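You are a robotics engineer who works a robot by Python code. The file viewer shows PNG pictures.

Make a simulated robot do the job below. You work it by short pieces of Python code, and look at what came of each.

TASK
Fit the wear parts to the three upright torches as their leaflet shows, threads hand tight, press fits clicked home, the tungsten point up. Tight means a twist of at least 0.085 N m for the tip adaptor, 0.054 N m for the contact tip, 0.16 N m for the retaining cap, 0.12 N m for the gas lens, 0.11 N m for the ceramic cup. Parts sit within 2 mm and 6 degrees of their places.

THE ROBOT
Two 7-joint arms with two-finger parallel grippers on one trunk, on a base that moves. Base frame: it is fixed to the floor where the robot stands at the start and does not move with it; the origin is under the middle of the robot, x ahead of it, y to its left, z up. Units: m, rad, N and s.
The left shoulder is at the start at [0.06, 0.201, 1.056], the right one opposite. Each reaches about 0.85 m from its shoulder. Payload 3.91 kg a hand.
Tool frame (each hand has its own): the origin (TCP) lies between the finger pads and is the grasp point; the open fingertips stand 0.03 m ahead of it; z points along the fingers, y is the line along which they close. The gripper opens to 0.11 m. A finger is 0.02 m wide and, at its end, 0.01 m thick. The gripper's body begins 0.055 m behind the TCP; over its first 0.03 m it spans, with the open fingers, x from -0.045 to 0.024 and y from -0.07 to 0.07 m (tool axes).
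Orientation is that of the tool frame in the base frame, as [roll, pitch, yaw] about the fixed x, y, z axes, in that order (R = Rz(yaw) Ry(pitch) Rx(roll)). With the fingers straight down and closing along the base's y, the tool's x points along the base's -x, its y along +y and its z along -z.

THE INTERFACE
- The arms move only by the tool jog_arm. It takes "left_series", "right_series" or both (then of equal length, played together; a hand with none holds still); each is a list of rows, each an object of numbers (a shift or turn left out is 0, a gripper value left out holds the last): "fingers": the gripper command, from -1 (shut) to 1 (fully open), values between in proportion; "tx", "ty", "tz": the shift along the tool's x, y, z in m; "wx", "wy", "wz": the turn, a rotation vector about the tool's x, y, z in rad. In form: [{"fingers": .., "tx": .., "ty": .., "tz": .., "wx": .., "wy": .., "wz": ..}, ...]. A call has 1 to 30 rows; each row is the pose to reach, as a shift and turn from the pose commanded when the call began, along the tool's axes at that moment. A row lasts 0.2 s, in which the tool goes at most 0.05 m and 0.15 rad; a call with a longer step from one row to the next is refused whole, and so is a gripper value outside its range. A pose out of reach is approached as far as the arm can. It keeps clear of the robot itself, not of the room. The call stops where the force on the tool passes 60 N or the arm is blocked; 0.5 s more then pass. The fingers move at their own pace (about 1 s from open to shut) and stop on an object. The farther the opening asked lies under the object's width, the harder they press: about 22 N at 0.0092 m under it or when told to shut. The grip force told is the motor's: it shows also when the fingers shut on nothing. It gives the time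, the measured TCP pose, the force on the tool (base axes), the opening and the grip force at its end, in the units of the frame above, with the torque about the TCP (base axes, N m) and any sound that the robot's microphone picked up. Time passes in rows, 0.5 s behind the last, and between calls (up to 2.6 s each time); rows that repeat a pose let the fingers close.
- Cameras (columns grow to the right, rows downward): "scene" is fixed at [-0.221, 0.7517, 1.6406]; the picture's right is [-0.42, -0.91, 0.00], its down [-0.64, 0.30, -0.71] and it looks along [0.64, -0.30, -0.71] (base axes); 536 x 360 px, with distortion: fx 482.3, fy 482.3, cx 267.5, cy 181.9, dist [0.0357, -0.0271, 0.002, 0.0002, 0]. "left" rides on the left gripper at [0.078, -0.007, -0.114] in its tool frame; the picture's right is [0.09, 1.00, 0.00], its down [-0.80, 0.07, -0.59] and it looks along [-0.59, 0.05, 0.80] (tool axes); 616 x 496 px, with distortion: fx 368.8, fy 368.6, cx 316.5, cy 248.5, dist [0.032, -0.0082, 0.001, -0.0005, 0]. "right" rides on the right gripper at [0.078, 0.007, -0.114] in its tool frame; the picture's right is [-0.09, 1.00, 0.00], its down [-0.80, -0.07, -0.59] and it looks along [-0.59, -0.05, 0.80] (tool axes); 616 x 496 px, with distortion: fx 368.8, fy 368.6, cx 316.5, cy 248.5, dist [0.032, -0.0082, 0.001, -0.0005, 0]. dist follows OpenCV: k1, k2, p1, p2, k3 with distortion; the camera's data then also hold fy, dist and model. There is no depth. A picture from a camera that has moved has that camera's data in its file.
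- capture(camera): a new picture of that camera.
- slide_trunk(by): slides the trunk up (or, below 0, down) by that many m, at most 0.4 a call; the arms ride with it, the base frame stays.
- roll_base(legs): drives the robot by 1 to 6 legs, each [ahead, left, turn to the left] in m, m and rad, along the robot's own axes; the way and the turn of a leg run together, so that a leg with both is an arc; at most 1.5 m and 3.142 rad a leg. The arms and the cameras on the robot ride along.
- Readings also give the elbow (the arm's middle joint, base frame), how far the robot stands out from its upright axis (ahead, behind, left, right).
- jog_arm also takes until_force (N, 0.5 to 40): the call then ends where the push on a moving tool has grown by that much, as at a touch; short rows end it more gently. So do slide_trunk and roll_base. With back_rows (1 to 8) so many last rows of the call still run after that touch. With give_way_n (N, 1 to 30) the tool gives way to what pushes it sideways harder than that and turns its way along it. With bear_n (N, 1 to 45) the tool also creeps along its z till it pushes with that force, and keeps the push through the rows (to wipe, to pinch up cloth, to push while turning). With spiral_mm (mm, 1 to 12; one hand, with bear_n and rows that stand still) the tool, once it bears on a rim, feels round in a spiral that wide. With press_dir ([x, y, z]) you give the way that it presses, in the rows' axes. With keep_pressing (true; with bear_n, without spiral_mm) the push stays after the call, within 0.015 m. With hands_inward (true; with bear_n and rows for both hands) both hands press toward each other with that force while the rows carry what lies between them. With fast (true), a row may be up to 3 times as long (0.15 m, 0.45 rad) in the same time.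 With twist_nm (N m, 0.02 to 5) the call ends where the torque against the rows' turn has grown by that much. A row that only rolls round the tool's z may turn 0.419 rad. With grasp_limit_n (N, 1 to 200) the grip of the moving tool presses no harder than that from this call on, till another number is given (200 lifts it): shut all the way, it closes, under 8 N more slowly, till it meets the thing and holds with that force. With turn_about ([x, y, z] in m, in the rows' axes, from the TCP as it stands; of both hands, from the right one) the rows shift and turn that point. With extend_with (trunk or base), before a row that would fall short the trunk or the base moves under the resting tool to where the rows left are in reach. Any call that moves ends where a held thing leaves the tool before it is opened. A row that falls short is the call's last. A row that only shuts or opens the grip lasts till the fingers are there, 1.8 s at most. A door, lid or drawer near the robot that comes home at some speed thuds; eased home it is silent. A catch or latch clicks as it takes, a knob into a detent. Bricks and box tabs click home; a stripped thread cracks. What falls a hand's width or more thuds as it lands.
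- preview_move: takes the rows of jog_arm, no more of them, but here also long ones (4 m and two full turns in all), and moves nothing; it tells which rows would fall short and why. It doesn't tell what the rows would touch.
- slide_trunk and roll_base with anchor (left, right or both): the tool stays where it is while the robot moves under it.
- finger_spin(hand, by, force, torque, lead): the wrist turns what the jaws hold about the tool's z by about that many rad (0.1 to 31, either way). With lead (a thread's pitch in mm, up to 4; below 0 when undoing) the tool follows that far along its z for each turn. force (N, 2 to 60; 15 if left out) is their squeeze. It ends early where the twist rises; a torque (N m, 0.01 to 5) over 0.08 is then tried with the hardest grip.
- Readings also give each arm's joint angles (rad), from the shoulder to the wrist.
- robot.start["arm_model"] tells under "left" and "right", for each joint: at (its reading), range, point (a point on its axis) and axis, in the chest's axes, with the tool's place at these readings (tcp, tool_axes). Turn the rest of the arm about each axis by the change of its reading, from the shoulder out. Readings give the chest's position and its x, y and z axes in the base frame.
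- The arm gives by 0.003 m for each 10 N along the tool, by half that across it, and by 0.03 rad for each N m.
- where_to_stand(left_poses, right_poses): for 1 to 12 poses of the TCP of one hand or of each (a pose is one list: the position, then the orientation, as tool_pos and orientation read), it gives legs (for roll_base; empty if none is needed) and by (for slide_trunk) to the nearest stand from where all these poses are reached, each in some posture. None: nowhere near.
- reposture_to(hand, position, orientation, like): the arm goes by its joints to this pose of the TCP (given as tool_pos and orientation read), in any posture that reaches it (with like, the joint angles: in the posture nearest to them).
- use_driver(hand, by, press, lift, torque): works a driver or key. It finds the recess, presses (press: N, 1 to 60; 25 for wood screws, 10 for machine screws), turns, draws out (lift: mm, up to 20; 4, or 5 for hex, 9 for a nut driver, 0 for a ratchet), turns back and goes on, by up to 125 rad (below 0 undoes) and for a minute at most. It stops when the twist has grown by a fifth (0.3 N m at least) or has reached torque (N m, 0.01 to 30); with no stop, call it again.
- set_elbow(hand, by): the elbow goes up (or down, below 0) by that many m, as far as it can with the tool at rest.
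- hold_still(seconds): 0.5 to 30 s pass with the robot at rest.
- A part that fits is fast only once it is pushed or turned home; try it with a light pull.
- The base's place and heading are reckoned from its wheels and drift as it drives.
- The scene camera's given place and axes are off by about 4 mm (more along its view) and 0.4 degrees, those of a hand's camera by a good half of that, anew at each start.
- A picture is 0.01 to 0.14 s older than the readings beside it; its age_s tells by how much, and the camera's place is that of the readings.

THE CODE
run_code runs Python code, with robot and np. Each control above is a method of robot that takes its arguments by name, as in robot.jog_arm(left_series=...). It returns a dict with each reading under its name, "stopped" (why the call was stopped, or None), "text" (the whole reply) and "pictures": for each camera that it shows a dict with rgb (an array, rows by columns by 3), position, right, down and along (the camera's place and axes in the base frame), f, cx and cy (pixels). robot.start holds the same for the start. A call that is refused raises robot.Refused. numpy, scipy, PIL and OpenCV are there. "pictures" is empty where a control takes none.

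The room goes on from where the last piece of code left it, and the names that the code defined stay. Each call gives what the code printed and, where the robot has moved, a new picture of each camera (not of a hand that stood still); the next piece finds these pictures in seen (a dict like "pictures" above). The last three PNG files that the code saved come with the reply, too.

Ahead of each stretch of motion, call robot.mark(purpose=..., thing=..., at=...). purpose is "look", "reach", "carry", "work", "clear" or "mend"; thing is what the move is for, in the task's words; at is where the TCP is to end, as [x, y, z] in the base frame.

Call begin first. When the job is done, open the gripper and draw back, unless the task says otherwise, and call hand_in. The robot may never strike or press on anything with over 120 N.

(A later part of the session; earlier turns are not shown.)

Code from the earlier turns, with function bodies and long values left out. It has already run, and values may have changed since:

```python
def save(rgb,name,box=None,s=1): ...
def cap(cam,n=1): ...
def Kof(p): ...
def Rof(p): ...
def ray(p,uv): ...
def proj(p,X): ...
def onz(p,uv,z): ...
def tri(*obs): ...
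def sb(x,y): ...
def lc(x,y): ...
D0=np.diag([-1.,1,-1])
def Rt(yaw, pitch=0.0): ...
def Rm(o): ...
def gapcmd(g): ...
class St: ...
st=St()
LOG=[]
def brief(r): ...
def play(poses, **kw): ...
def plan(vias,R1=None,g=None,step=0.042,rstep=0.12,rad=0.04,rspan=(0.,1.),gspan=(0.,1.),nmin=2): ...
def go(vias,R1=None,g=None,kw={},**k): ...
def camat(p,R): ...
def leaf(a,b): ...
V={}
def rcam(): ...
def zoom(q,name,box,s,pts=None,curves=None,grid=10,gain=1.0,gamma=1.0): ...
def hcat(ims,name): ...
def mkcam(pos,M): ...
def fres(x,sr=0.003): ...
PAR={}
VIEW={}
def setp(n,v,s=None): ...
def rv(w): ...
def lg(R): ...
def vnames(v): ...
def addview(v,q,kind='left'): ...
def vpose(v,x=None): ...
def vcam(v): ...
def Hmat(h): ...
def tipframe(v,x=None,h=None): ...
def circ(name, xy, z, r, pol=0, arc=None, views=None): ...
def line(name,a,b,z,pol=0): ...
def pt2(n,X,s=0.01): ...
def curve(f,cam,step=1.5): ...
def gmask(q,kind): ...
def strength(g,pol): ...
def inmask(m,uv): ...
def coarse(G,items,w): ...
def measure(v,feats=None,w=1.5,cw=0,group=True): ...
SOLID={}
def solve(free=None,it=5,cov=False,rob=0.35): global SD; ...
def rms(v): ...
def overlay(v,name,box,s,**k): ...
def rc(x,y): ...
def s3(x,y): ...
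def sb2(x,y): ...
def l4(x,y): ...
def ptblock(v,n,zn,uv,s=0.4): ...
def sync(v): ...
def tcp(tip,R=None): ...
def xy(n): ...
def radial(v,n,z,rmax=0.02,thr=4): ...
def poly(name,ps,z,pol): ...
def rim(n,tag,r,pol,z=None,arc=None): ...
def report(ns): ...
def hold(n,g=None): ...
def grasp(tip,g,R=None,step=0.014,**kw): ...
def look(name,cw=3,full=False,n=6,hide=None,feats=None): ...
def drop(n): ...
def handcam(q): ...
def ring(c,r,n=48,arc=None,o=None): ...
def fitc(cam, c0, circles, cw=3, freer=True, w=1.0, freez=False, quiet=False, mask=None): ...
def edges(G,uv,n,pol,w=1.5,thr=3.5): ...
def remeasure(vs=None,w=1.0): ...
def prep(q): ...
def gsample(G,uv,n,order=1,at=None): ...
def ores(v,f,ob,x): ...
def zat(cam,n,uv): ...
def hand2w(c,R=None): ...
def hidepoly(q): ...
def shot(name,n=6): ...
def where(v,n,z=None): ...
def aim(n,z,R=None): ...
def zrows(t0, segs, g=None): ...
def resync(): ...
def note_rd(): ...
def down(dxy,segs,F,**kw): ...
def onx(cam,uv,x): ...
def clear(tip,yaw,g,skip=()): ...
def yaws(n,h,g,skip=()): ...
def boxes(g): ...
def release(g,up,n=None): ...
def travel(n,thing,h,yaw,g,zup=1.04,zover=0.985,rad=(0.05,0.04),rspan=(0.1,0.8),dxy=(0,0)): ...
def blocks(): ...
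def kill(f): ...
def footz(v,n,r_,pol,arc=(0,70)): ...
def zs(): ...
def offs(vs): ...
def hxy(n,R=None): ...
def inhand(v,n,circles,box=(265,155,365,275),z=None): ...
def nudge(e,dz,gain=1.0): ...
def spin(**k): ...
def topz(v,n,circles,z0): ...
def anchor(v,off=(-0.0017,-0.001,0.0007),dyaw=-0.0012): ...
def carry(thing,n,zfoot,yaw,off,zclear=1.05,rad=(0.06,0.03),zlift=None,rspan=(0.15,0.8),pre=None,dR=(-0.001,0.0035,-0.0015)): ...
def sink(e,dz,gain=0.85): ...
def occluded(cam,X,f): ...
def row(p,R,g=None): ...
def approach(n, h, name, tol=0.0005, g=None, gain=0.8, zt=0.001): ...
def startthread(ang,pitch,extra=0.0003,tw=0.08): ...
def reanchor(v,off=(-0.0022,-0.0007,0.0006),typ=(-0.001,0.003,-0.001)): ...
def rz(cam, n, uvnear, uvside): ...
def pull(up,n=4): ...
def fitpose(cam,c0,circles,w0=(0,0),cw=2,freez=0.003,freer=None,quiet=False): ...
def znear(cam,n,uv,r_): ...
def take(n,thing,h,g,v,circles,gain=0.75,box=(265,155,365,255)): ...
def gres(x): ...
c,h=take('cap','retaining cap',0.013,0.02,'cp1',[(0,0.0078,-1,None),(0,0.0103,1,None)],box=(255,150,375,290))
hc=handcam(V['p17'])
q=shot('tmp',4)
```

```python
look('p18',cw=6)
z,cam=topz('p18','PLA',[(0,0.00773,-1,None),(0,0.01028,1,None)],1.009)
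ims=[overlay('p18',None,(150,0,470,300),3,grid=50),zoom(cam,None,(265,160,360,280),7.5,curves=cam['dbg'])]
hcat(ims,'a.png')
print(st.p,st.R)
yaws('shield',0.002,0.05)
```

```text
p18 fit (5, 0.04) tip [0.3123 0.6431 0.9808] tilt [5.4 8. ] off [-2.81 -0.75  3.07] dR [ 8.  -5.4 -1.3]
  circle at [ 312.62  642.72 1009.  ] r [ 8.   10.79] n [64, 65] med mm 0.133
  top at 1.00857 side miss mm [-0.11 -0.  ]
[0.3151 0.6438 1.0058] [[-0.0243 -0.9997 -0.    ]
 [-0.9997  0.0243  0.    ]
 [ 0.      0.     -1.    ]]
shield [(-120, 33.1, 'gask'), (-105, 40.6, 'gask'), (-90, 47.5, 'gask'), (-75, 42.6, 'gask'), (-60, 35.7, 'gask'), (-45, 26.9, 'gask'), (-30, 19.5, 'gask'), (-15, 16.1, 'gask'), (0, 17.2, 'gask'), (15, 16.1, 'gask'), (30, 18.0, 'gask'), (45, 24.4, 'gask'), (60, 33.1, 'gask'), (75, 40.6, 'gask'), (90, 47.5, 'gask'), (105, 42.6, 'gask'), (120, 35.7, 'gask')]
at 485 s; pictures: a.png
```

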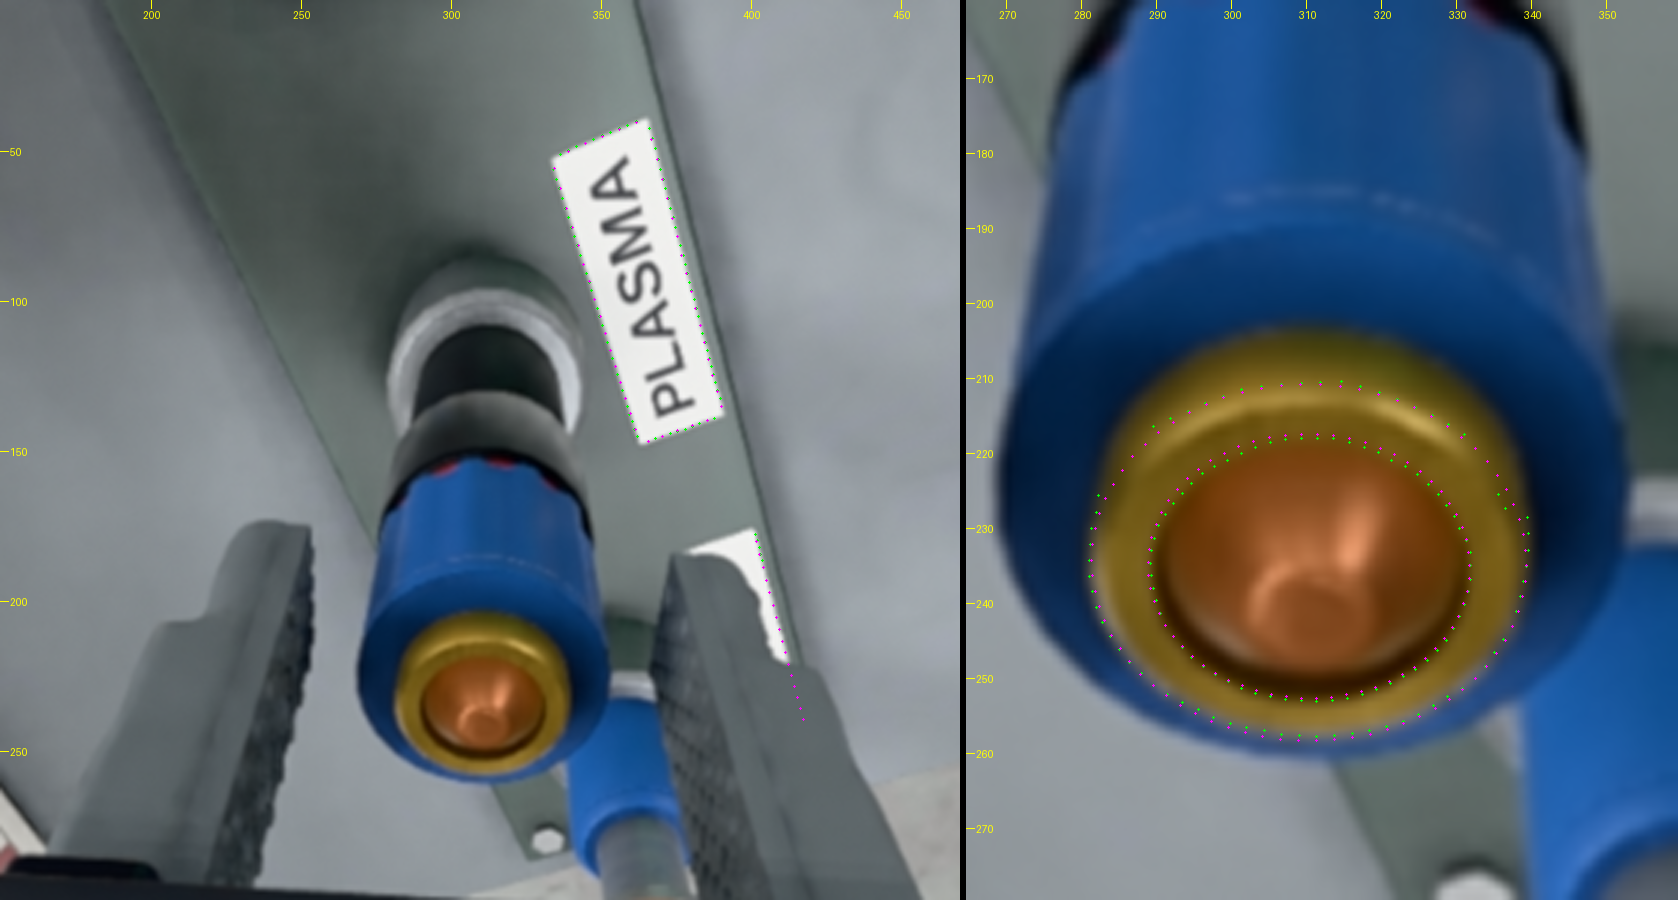

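```python
def bestviews(n,k=4):
    out=[]
    for v in VIEW:
        try: cam=vcam(v)
        except Exception: continue
        X=np.r_[xy(n),zs()+0.01]; uv=proj(cam,X)[0]; d=np.linalg.norm(X-cam['position']); dep=(X-cam['position'])@cam['along']
        if dep>0 and 30<uv[0]<586 and 30<uv[1]<270 and VIEW[v]['q']['rgb'].shape[1]==616: out.append((round(d,3),v,np.round(uv)))
    return sorted(out,key=lambda t:t[0])
for n in ['shield','guide']:
    b=bestviews(n); print(n,b[:14])
ims=[]
for d,v,uv in bestviews('shield')[:4]:
    ims.append(zoom(VIEW[v]['q'],None,(uv[0]-45,uv[1]-45,uv[0]+45,uv[1]+45),5))
hcat(ims,'a.png')
ims=[]
for d,v,uv in bestviews('guide')[:4]:
    ims.append(zoom(VIEW[v]['q'],None,(uv[0]-55,uv[1]-55,uv[0]+55,uv[1]+55),4,gain=1.5,gamma=0.7))
hcat(ims,'b.png')
```

```text
shield [(np.float64(0.143), 'df2', array([392.,  64.])), (np.float64(0.161), 'df1', array([382.,  49.])), (np.float64(0.176), 'tp2', array([441., 206.])), (np.float64(0.176), 'tp3', array([443., 205.])), (np.float64(0.181), 'el3', array([111., 146.])), (np.float64(0.182), 'el2', array([110., 144.])), (np.float64(0.199), 'tp1', array([431., 186.])), (np.float64(0.2), 'el1', array([139., 133.])), (np.float64(0.521), 'L0', array([273., 174.]))]
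guide [(np.float64(0.147), 'pn3', array([475.,  52.])), (np.float64(0.148), 'pn2', array([474.,  53.])), (np.float64(0.169), 'pn1', array([454.,  51.])), (np.float64(0.182), 'nz2', array([107.,  62.])), (np.float64(0.194), 'tp2', array([ 80., 201.])), (np.float64(0.194), 'tp3', array([ 81., 200.])), (np.float64(0.213), 'tp1', array([113., 181.])), (np.float64(0.232), 'nz1', array([154.,  44.])), (np.float64(0.503), 'R0', array([475., 124.])), (np.float64(0.581), 'L0', array([173., 209.]))]
at 485 s; pictures: a.png, b.png
```

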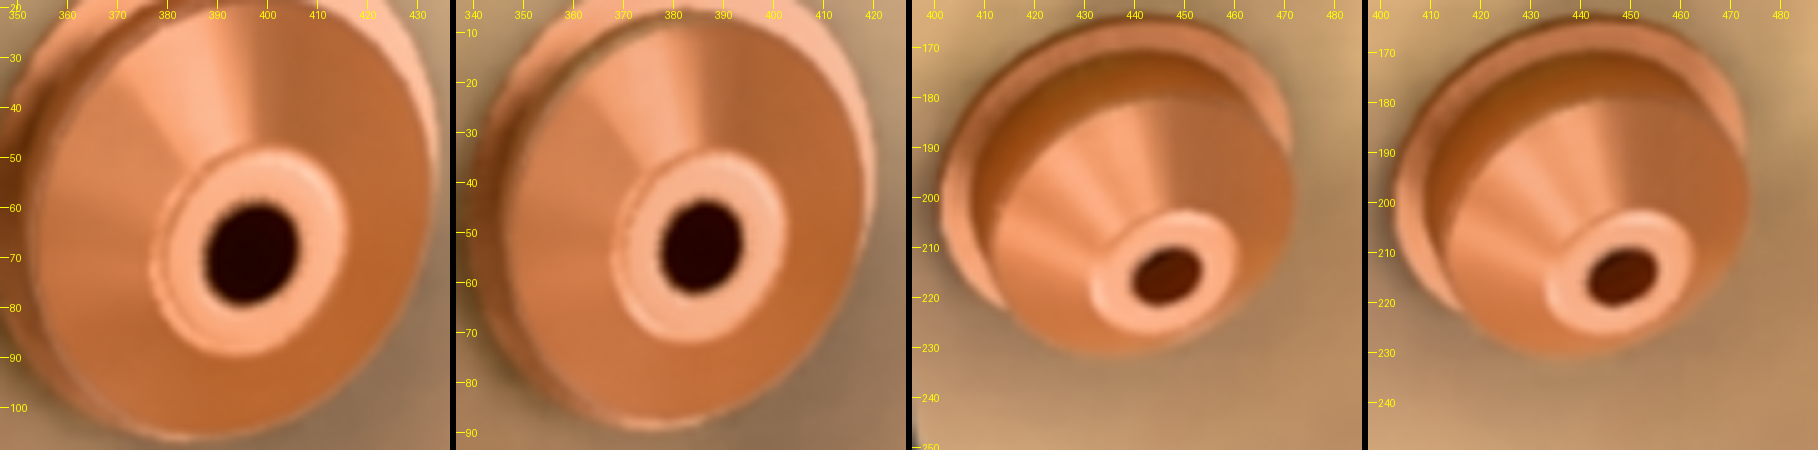

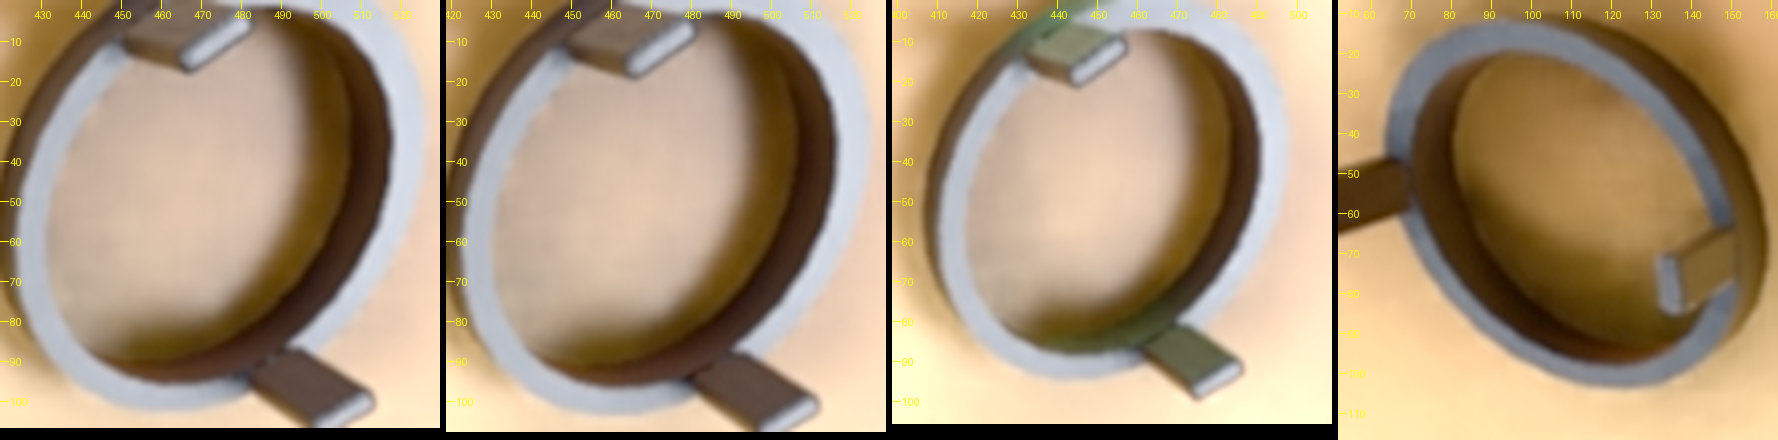

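```python
def prof(v,n,circs,box,s=8,**k):
    cam=vcam(v); cs=[]
    for z,r_ in circs:
        X,N=ring(np.r_[xy(n),zs()+z*1e-3],r_*1e-3,90,None,cam['position']); cs.append(proj(cam,X))
    return zoom(VIEW[v]['q'],None,box,s,curves=cs,**k)
cs=[(0,15.2),(2,15.2),(2,13.3),(10,13.3),(18.7,6)]
ims=[prof('tp2','shield',cs,(395,155,485,245),7),prof('el2','shield',cs,(60,95,160,195),6.3),prof('df2','shield',cs,(335,0,445,115),5.5)]
hcat(ims,'a.png')
def tri(obs):
    A=np.zeros((3,3)); b=np.zeros(3)
    for v,uv in obs:
        o,d=ray(vcam(v),uv); P=np.eye(3)-np.outer(d,d); A+=P; b+=P@o
    X=np.linalg.solve(A,b); return X,[np.round(proj(vcam(v),X)[0]-uv,1) for v,uv in obs]
ims=[zoom(VIEW[v]['q'],None,b,5,gain=1.2,gamma=0.8) for v,b in [('nz1',(100,0,205,95)),('tp1',(60,135,165,235)),('nz2',(25,0,170,110))]]
hcat(ims,'b.png')
```

```text
at 485 s; pictures: a.png, b.png
```

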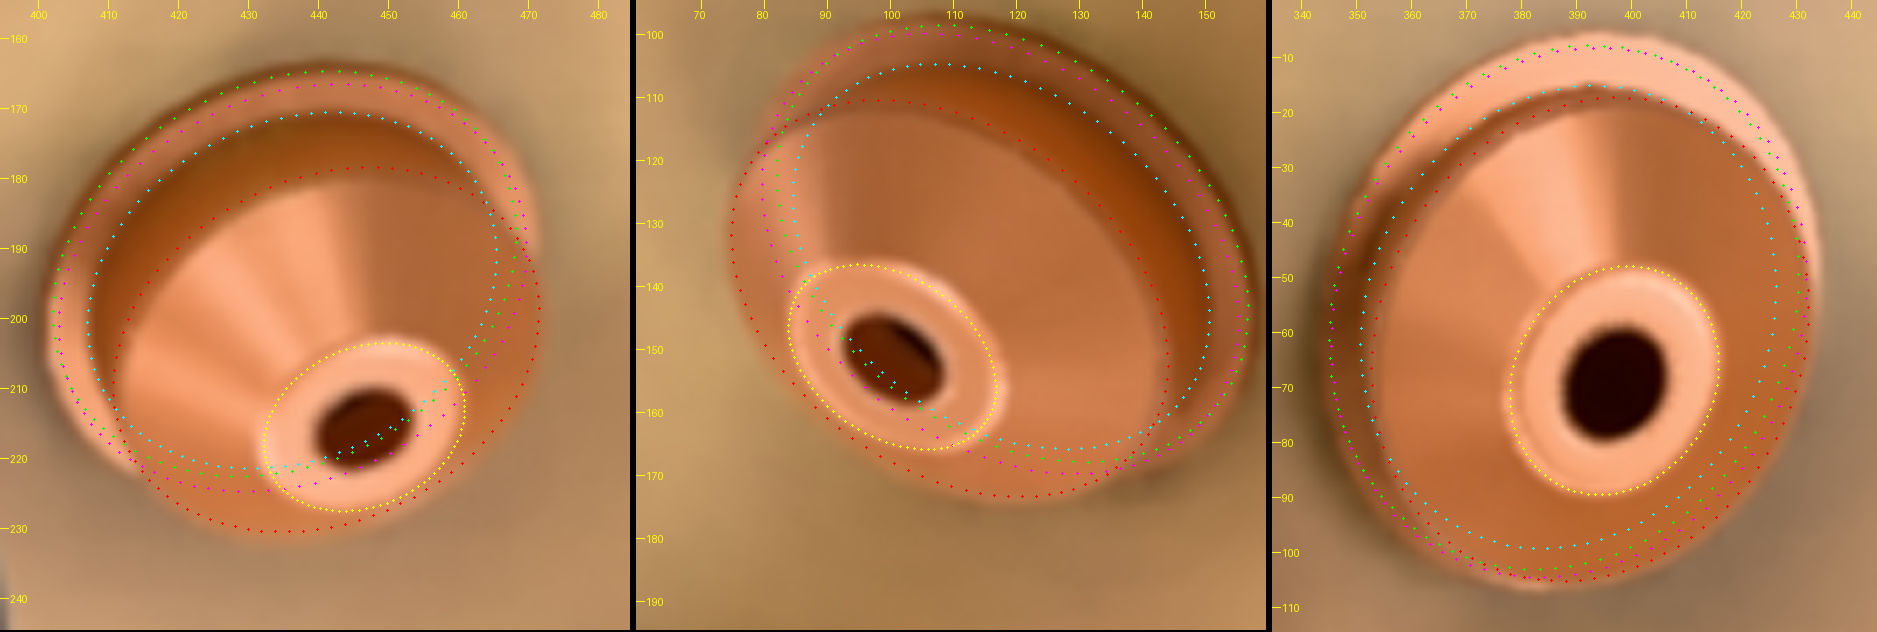

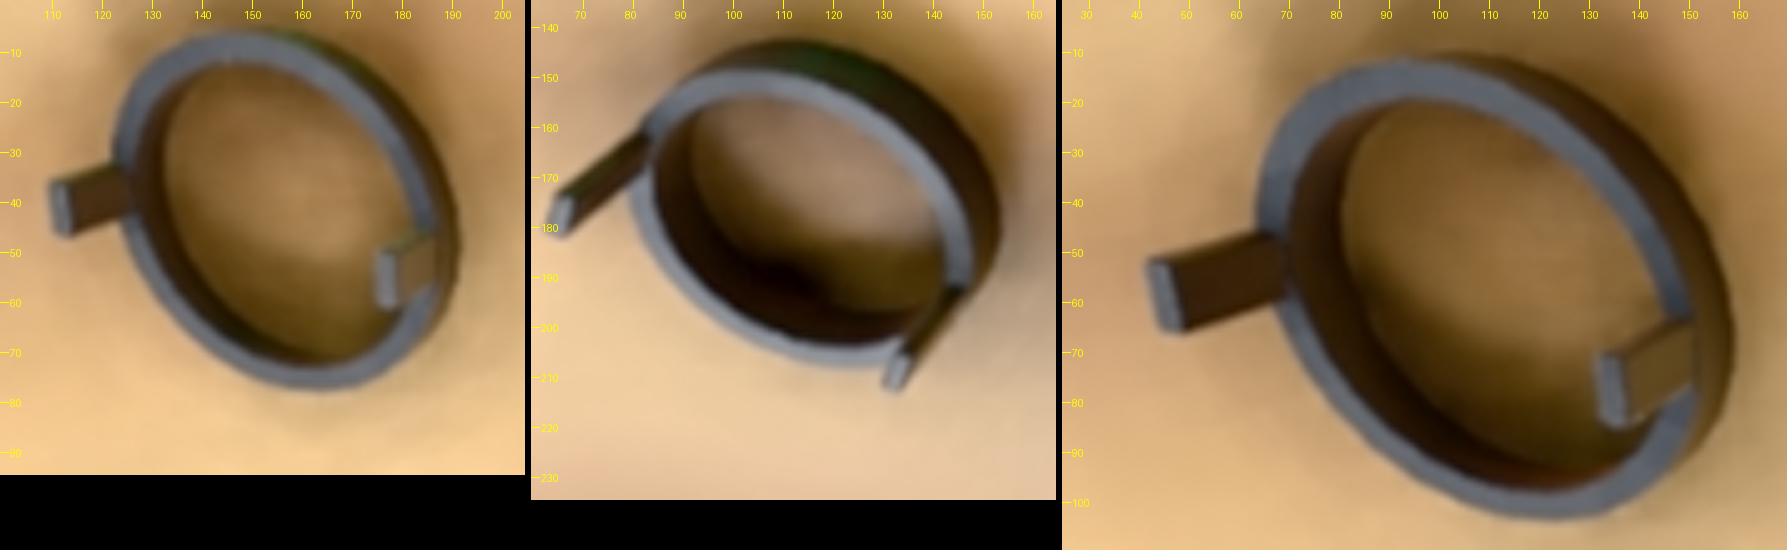

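```python
A,ra=tri([('nz1',(111.5,41)),('nz2',(45.2,58.5)),('tp1',(66,177.5))]); B,rb=tri([('nz1',(177,55.5)),('nz2',(134.5,77.5)),('tp1',(132.5,208.5))])
print(A,ra,B,rb); print([proj(vcam('pn1'),X)[0] for X in (A,B)])
A,ra=tri([('nz1',(111.5,41)),('nz2',(45.2,58.5)),('tp1',(66,177.5)),('pn1',(481,95))]); B,rb=tri([('nz1',(177,55.5)),('nz2',(134.5,77.5)),('tp1',(132.5,208.5)),('pn1',(450,15))])
print(A,ra,B,rb); print('h',A[2]-zs(),B[2]-zs(),'dir',np.degrees(np.arctan2(*(B-A)[1::-1])),'span',np.linalg.norm(B-A),'mid',(A+B)/2)
import os,glob
print([ (v,V[v]['rgb'].shape) for v in V if v not in VIEW])
print(sorted(glob.glob('*.png')))
```

```text
[0.4591 0.1689 0.8925] [array([ 0.2, -0. ]), array([0.1, 0. ]), array([-0.3, -0. ])] [0.4627 0.1984 0.892 ] [array([-0.3,  0. ]), array([ 0.1, -0.1]), array([0.2, 0. ])]
[array([450.6567,  14.8731]), array([478.7186,  93.8201])]
[0.4562 0.1808 0.9108] [array([8.3, 1.3]), array([2.5, 4. ]), array([ 7.6, 25.2]), array([ 14.6, -46.6])] [0.4653 0.1881 0.8749] [array([-9.9, -1.9]), array([-8.4, -4.6]), array([ -8.5, -20.3]), array([-3.9, 51.6])]
h 0.04161094530972609 0.0057273327872585655 dir 38.791942240302276 span 0.03776290318238658 mid [0.4608 0.1844 0.8929]
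[('leaf1', (496, 616, 3)), ('leaf2', (496, 616, 3)), ('tmp', (496, 616, 3))]
['a.png', 'b.png', 'c.png']
at 485 s; pictures: none, as the robot has not moved
```

```python
GL=(np.array([0.4591,0.1689,0.8925]),np.array([0.4627,0.1984,0.892]))
CAPTOP=1.0086
SOLID['PLA']=lambda:(*xy('PLA'),[(0.87,0.895,0.023),(0.895,1.002,0.0172),(1.002,1.0135,0.011)])
reanchor('p18',off=(-0.0028,-0.0010,0.0022),typ=(0.003,-0.003,-0.0013))
robot.mark(purpose='clear',thing='retaining cap',at=(st.p+[0,0,0.05]).tolist())
st.held=None; st.off=np.array([-2.8,-2.6,2.0])*1e-3
r=travel('shield','shield',0.031,35,0.047,zup=1.045,zover=0.97)
look('sh1',cw=7); print(tipframe('sh1')[0]-np.r_[xy('shield'),zs()])
overlay('sh1','a.png',(0,0,616,330),1.8,grid=50)
```

```text
t 487.9 pos [0.3911 0.3268 0.9273] d(mm) [-4.2 -3.   1.8] dR(mrad) [ 2.8 -2.9 -2.3] F [-0.4, -0.7, -0.1] T [0.02, 0.0, 0.0] gap 0.0472 grip 0.1 stop None
   > left joints allow a turn about the tool's z of: [3.84, -3.665]
sh1 fit (10, 0.084) tip [0.3914 0.3276 0.898 ] tilt [4.2 1.3] off [-3.91 -2.21  0.48] dR [ 1.3 -4.2 -3.2]
[-0.0011  0.0004  0.0288]
at 488 s; pictures: scene, left, a.png
```

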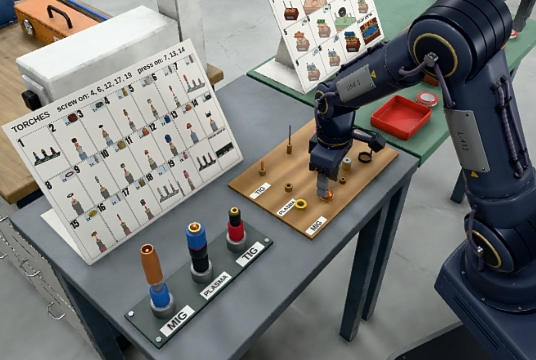

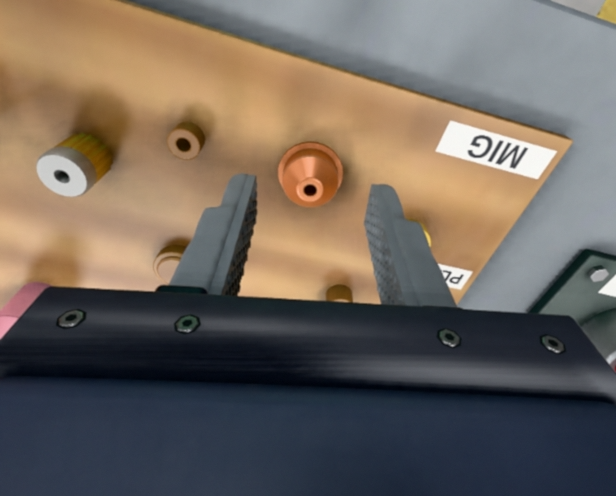

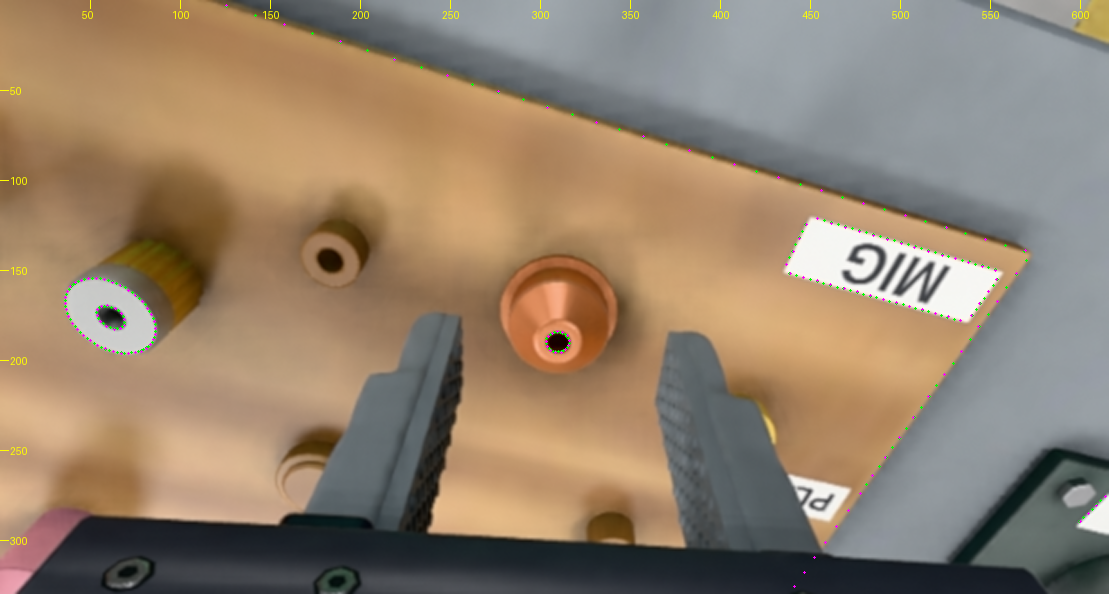

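```python
X=onz(vcam('sh1'),(183,145),zs()+0.012); p,R=tipframe('sh1'); print('empty stand in hand frame',np.round(D0@R.T@(X-p)*1e3,1))
assert abs((D0@R.T@(X-p))[1])>0.045
robot.mark(purpose='reach',thing='shield',at=tcp([*xy('shield'),zs()+0.004]).tolist())
st.off[2]+=0.0005
e=approach('shield',0.004,'sh2',g=0.012,tol=0.0007,zt=0.0008)
drop('shield'); look('sh3',cw=3); p,R=tipframe('sh3'); h=p[2]-zs(); print('tip over tray',h)
SHC=[(0,0.00295,-1,None)]
c=inhand('sh3','shield',SHC,box=(260,140,365,250))
```

```text
empty stand in hand frame [-13.  -57.9 -16.8]
t 489.1 pos [0.3938 0.3279 0.903 ] d(mm) [-2.7 -1.3  2.8] dR(mrad) [ 2.4 -4.4 -2.3] F [-0.7, -0.3, -0.2] T [0.0, -0.05, 0.0] gap 0.0472 grip 0.1 stop None
   > left joints allow a turn about the tool's z of: [4.014, -3.491]
sh2 fit (9, 0.084) tip [0.3937 0.3287 0.8738] tilt [5.3 0.8] off [-2.8  -0.5   1.57] dR [ 0.8 -5.3 -3.1]
  off by [1.11 1.71 0.59]
t 490.0 pos [0.3915 0.3268 0.9009] d(mm) [-4.1 -1.1  1.1] dR(mrad) [ 1.8 -3.6 -2.3] F [-0.3, 0.4, 0.0] T [0.0, -0.02, 0.03] gap 0.0262 grip 22.2 stop None
   > left joints allow a turn about the tool's z of: [4.014, -3.491]
sh3 fit (9, 0.067) tip [0.393  0.3279 0.8729] tilt [4.8 0.4] off [-2.67  0.06  1.17] dR [ 0.4 -4.8 -3.2]
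tip over tray 0.003714337373318055
  expected [-0.74 -0.38 15.02]
  circle at [-0.68  0.03 15.02] r [2.92] n [23] med mm 0.025
at 490 s; pictures: scene, left, a.png
```

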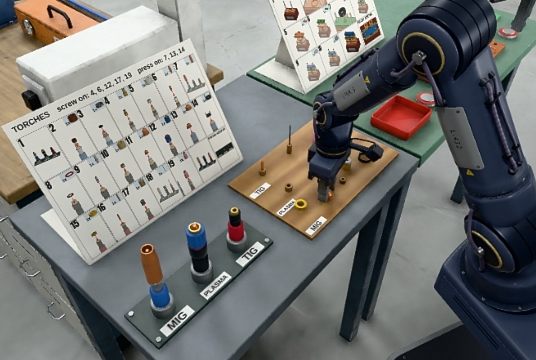

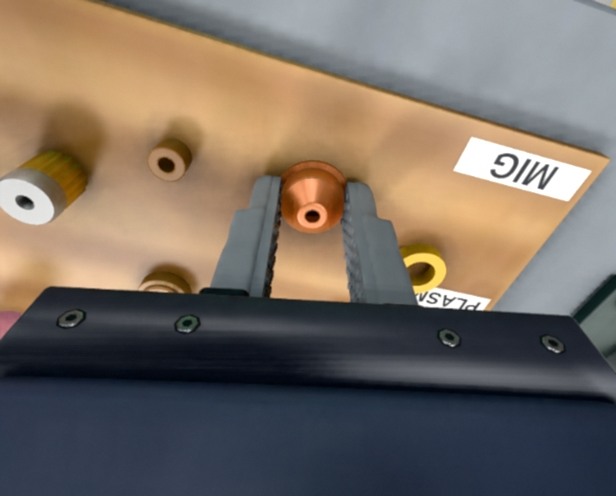

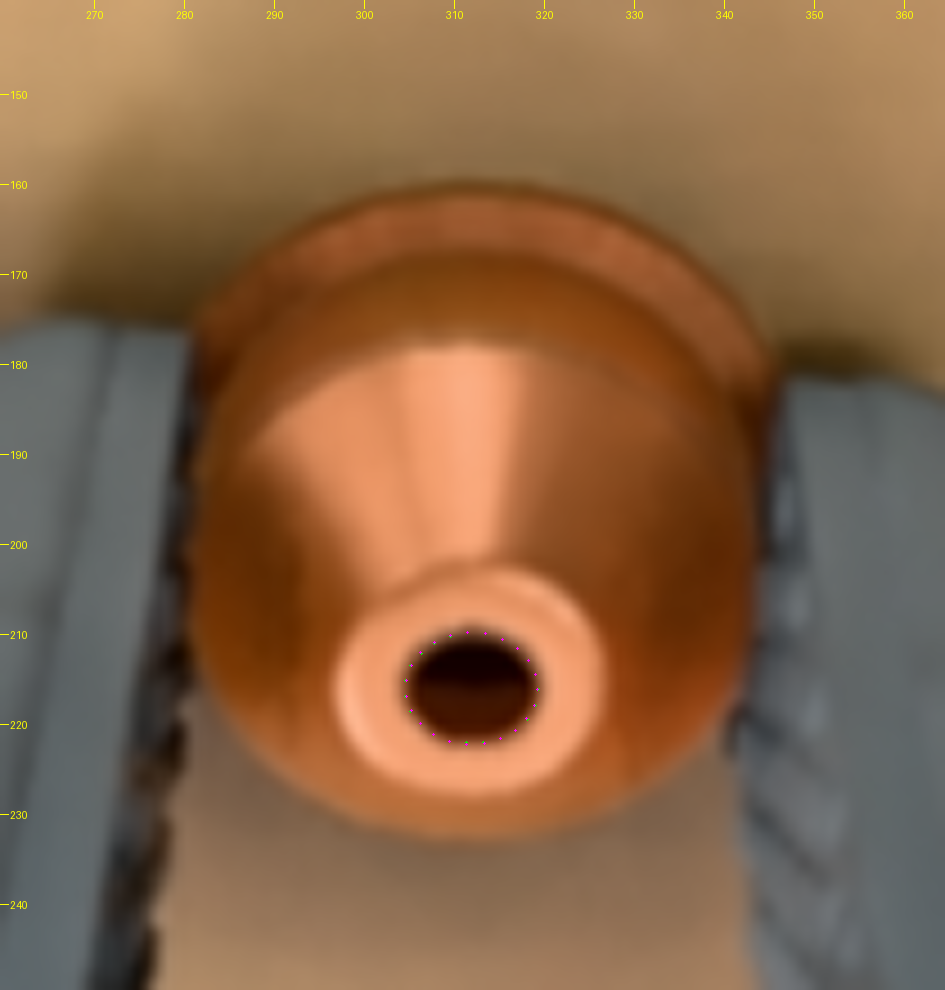

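```python
st.held=(np.array([c[0],c[1],-h]),[(0,0.002,0.0158),(0.002,0.0115,0.0133),(0.0115,0.019,0.009)])
csh=c.copy()
r=carry('shield','PLA',1.019,25,(-3.2,-1.0,1.5),zclear=1.045,zlift=1.0,dR=(0.0015,-0.0027,-0.0028))
look('p19',cw=4); e=where('p19','PLA')
hc=handcam(V['p19']); c2,_=fitc(hc,csh,SHC)
overlay('p19','a.png',(0,0,616,330),1.8,grid=50)
```

```text
t 493.2 pos [0.3138 0.6427 1.0528] d(mm) [-2.7 -1.6  3.6] dR(mrad) [ 4.  -4.8 -3.7] F [0.3, -0.5, -0.1] T [0.01, -0.02, -0.03] gap 0.0262 grip 22.0 stop None
   > left joints allow a turn about the tool's z of: [2.443, -4.189]
p19 fit (21, 0.074) tip [0.3136 0.6432 1.0249] tilt [4.5 5.3] off [-2.96 -1.04  3.73] dR [ 5.3 -4.5 -4.4]
  part foot from PLA [ 0.25 -0.02 39.3 ]
  circle at [-0.92 -0.02 15.02] r [3.14] n [25] med mm 0.041
at 493 s; pictures: scene, left, a.png
```

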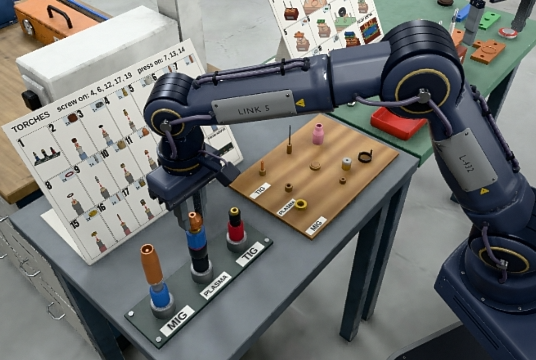

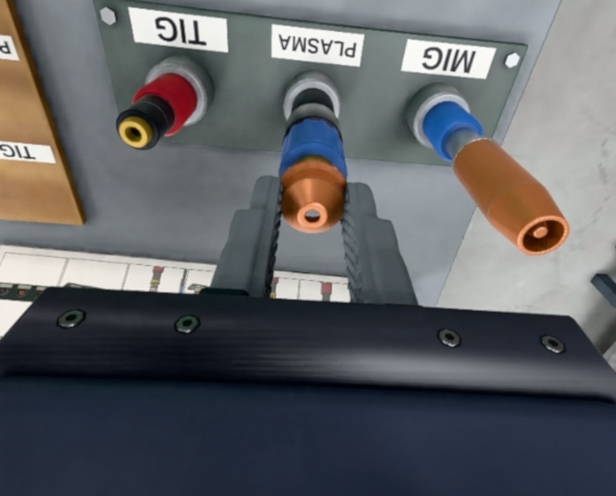

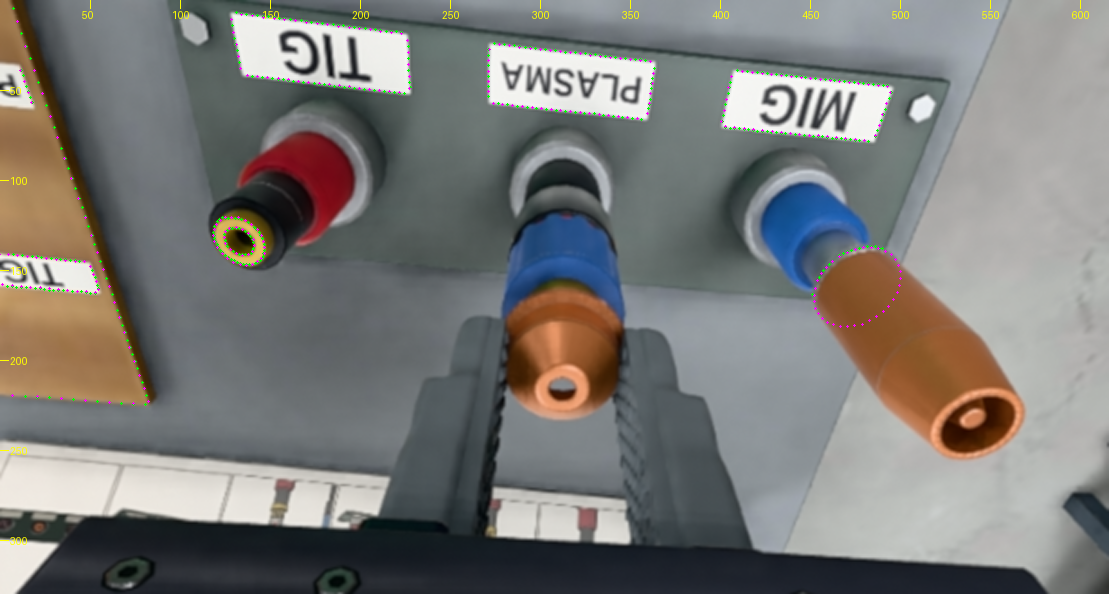

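```python
r=sink(e+[0.0002,0.0003,0],0.0095,0.7)
look('p20',cw=3); e=where('p20','PLA'); print('foot over ring',e[2]+PAR['PLA.z']-CAPTOP)
zoom(V['p20'],'a.png',(240,100,390,260),6)
```

```text
t 494.1 pos [0.3132 0.6428 1.0451] d(mm) [-3.  -1.3  5.4] dR(mrad) [ 4.  -4.8 -3.7] F [0.6, -0.1, -0.3] T [-0.02, -0.01, 0.0] gap 0.0262 grip 21.7 stop None
   > left joints allow a turn about the tool's z of: [2.443, -4.189]
p20 fit (21, 0.071) tip [0.3136 0.6429 1.0153] tilt [4.4 5.6] off [-2.64 -1.19  3.61] dR [ 5.6 -4.3 -4. ]
  part foot from PLA [ 0.25 -0.37 29.68]
foot over ring 0.0030077531886911757
at 494 s; pictures: scene, left, a.png
```

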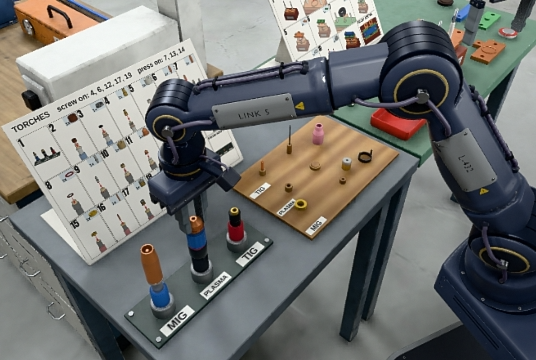

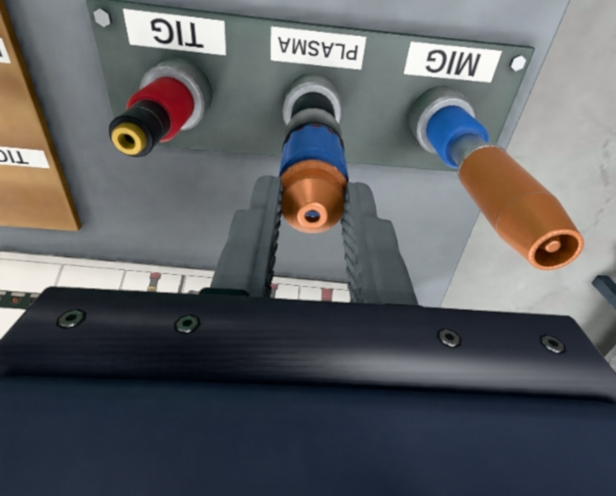

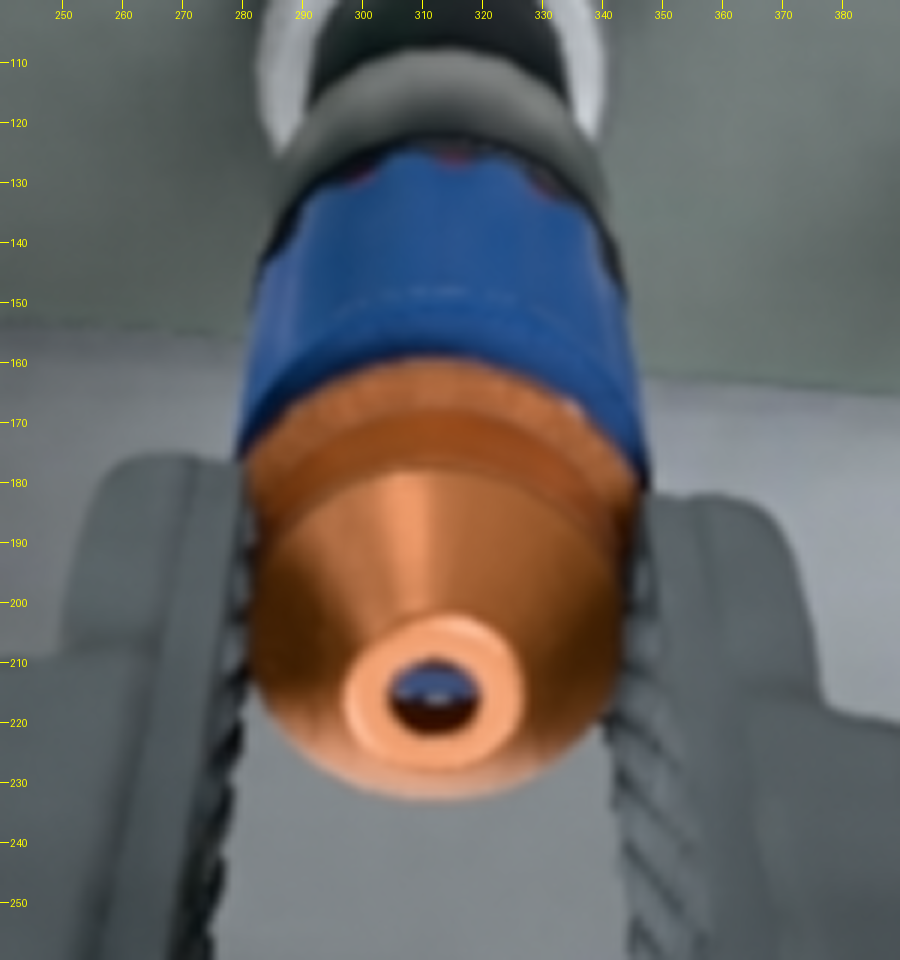

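```python
r=down((-0.0001,0.0001),[(0.014,0.001)],5)
look('p21',cw=3); e=where('p21','PLA'); print('foot over ring',e[2]+PAR['PLA.z']-CAPTOP)
hc=handcam(V['p21']); c2,_=fitc(hc,csh,SHC)
zoom(V['p21'],'a.png',(240,100,390,260),6)
```

```text
t 496.8 pos [0.3136 0.6439 1.036 ] d(mm) [-2.6 -0.2 -3.7] dR(mrad) [ 5.4 -3.  -3.7] F [-1.0, -0.4, 0.7] T [-0.04, 0.03, 0.03] gap 0.0262 grip 22.0 stop stopped in row 11 (left hand): the force on the tool changed by as much as was asked; the commanded pose now lies on the row's line, as far along as the tool got
   > left joints allow a turn about the tool's z of: [2.443, -4.189]
   > heard: snap
   > stopped in row 11 (left hand): the force on the tool changed by as much as was asked; the commanded pose now lies on the row's line, as far along as the tool got
p21 fit (20, 0.078) tip [0.3134 0.6433 1.0073] tilt [3.6 4.3] off [-2.77 -0.92  4.7 ] dR [ 4.3 -3.6 -3.8]
  part foot from PLA [ 0.02 -0.   21.68]
foot over ring -0.004996457479826466
  circle at [-0.71  0.05 15.02] r [2.96] n [23] med mm 0.02
at 497 s; pictures: scene, left, a.png
```

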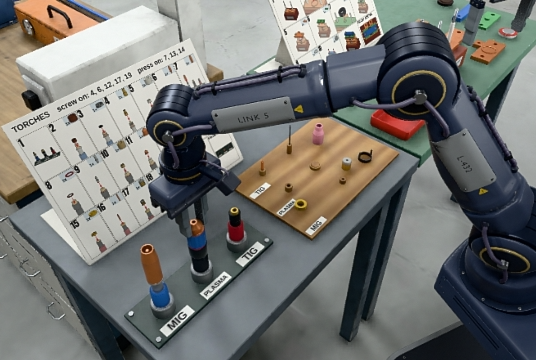

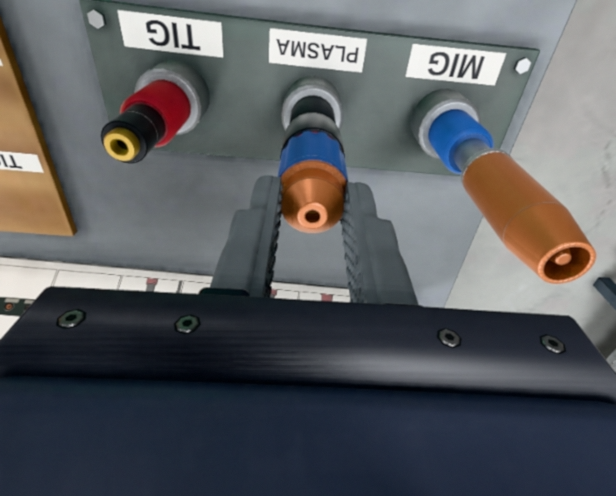

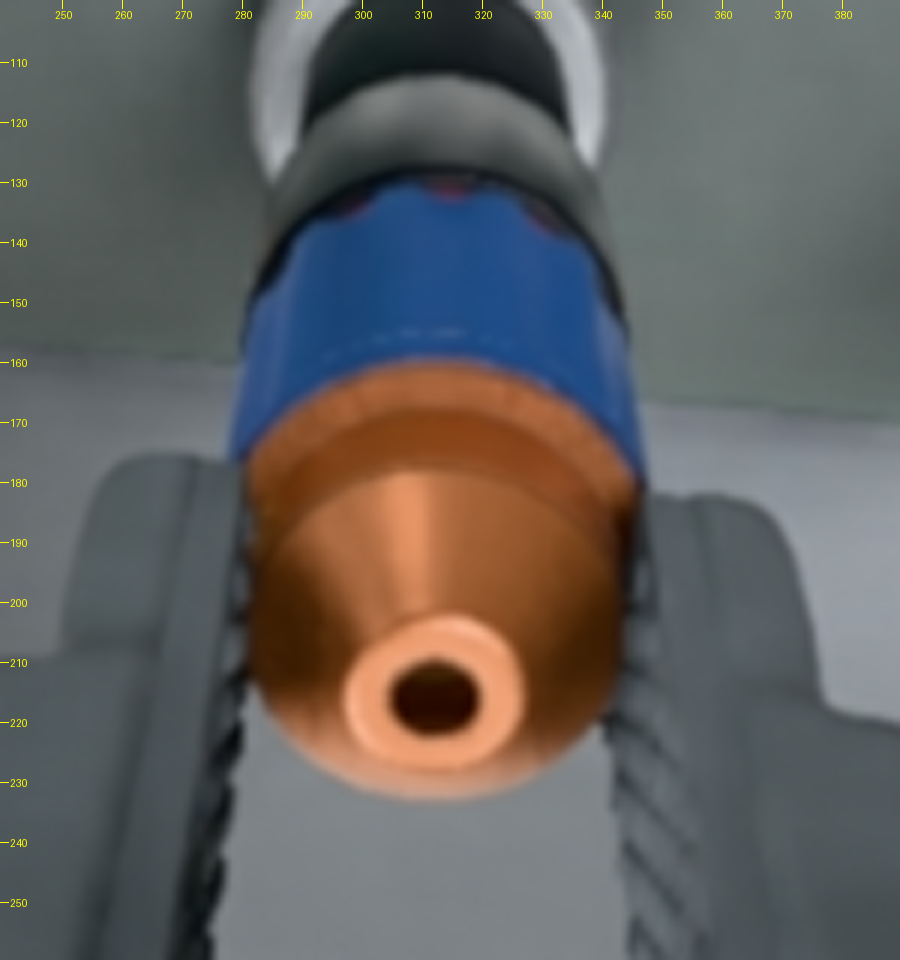

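```python
robot.mark(purpose='work',thing='shield',at=(st.p-[0,0,0.001]).tolist())
p0=st.p.copy()
r=play([(p0-[0,0,d],st.R,None) for d in (0.002,0.004,0.0055,0.0055)])
look('p22',cw=3); e=where('p22','PLA'); print('foot over ring',e[2]+PAR['PLA.z']-CAPTOP)
hc=handcam(V['p22']); c2,_=fitc(hc,csh,SHC)
z,cam=topz('p22','PLA',SHC,1.022)
```

```text
t 497.6 pos [0.3135 0.6438 1.0359] d(mm) [-2.6 -0.4 10.8] dR(mrad) [ 6.2 -4.8 -4.7] F [-2.8, -1.3, 11.9] T [-0.08, 0.06, 0.02] gap 0.0262 grip 22.3 stop None
   > left joints allow a turn about the tool's z of: [2.443, -4.189]
p22 fit (20, 0.076) tip [0.3134 0.6433 1.0072] tilt [4.8 7.1] off [-2.75 -0.88 10.13] dR [ 7.1 -4.8 -3.7]
  part foot from PLA [ 0.04  0.05 21.6 ]
foot over ring -0.005071216437963155
  circle at [-0.67  0.06 15.02] r [2.96] n [23] med mm 0.015
  circle at [ 312.8   643.06 1022.  ] r [2.97] n [23] med mm 0.017
  top at 1.02214 side miss mm [ 0.01 -0.01]
at 498 s; pictures: scene
```

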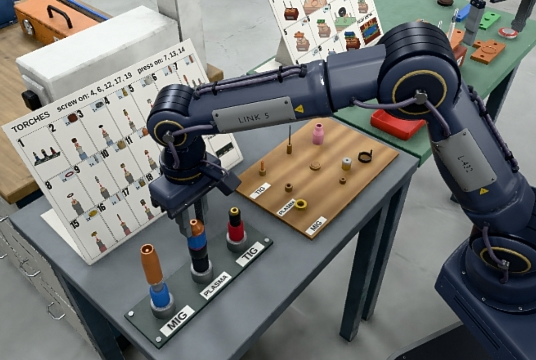

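```python
r=pull(0.0055+0.0026,n=3)
look('p23',cw=3); e=where('p23','PLA'); print('foot over ring',e[2]+PAR['PLA.z']-CAPTOP)
z,cam=topz('p23','PLA',SHC,1.022)
for g in (0.044,0.048):
    print([(y,)+clear([*xy('guide'),zs()+0.0015],y,g,('guide',)) for y in (-7,83,-97)])
```

```text
t 498.7 pos [0.3135 0.6438 1.036 ] d(mm) [-2.6 -0.4  2.8] dR(mrad) [ 5.3 -5.3 -4.7] F [-0.4, 1.3, -7.2] T [0.07, 0.01, -0.01] gap 0.0262 grip 22.1 stop None
   > left joints allow a turn about the tool's z of: [2.443, -4.189]
p23 fit (20, 0.073) tip [0.3133 0.6433 1.0073] tilt [4.6 6.1] off [-2.81 -0.89  2.07] dR [ 6.1 -4.6 -4.1]
  part foot from PLA [-0.01  0.04 21.64]
foot over ring -0.005030993983520249
  circle at [ 312.76  643.07 1022.  ] r [2.97] n [23] med mm 0.013
  top at 1.0221 side miss mm [-0.01  0.02]
[(-7, 8.4, 'lens'), (83, 34.9, 'lens'), (-97, 34.9, 'lens')]
[(-7, 6.5, 'lens'), (83, 35.3, 'lens'), (-97, 35.3, 'lens')]
at 499 s; pictures: scene
```

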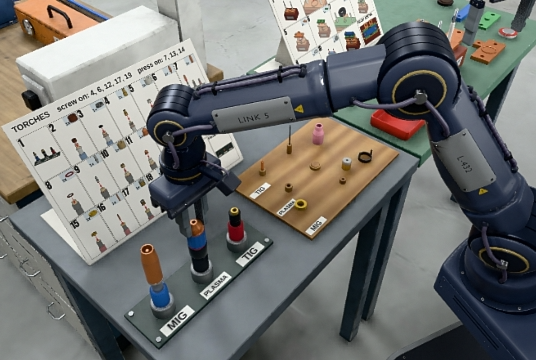

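```python
SHTOP=1.0221; SHFOOT=1.0036
SOLID['PLA']=lambda:(*xy('PLA'),[(0.87,0.895,0.023),(0.895,1.006,0.0172),(1.006,1.0225,0.0135)])
release(0.036,0.04,'shield')
st.off=np.array([-3.3,-2.6,1.5])*1e-3
r=travel('guide','stand-off guide',0.034,-7,0.044,zup=1.05,zover=0.975)
look('gd1',cw=7); print(tipframe('gd1')[0]-np.r_[xy('guide'),zs()])
overlay('gd1','a.png',(0,0,616,330),1.8,grid=50)
```

```text
t 500.4 pos [0.3118 0.6432 1.036 ] d(mm) [-4.3 -1.   2.8] dR(mrad) [ 2.2 -3.4 -4.7] F [-0.4, 0.4, -0.7] T [-0.04, -0.01, 0.01] gap 0.0361 grip 0.1 stop None
   > left joints allow a turn about the tool's z of: [2.443, -4.189]
t 504.2 pos [0.4603 0.1853 0.9318] d(mm) [-3.9 -1.   2.8] dR(mrad) [ 8.2 -4.   1.6] F [0.3, -0.1, -0.2] T [-0.03, 0.0, -0.01] gap 0.0441 grip 0.0 stop None
   > left joints allow a turn about the tool's z of: [3.665, -3.665]
gd1 fit (6, 0.127) tip [0.4608 0.1856 0.9033] tilt [5.5 6.2] off [-3.36 -0.7   2.27] dR [ 6.2 -5.5  1.5]
[-0.0001  0.0019  0.0341]
at 504 s; pictures: scene, left, a.png
```

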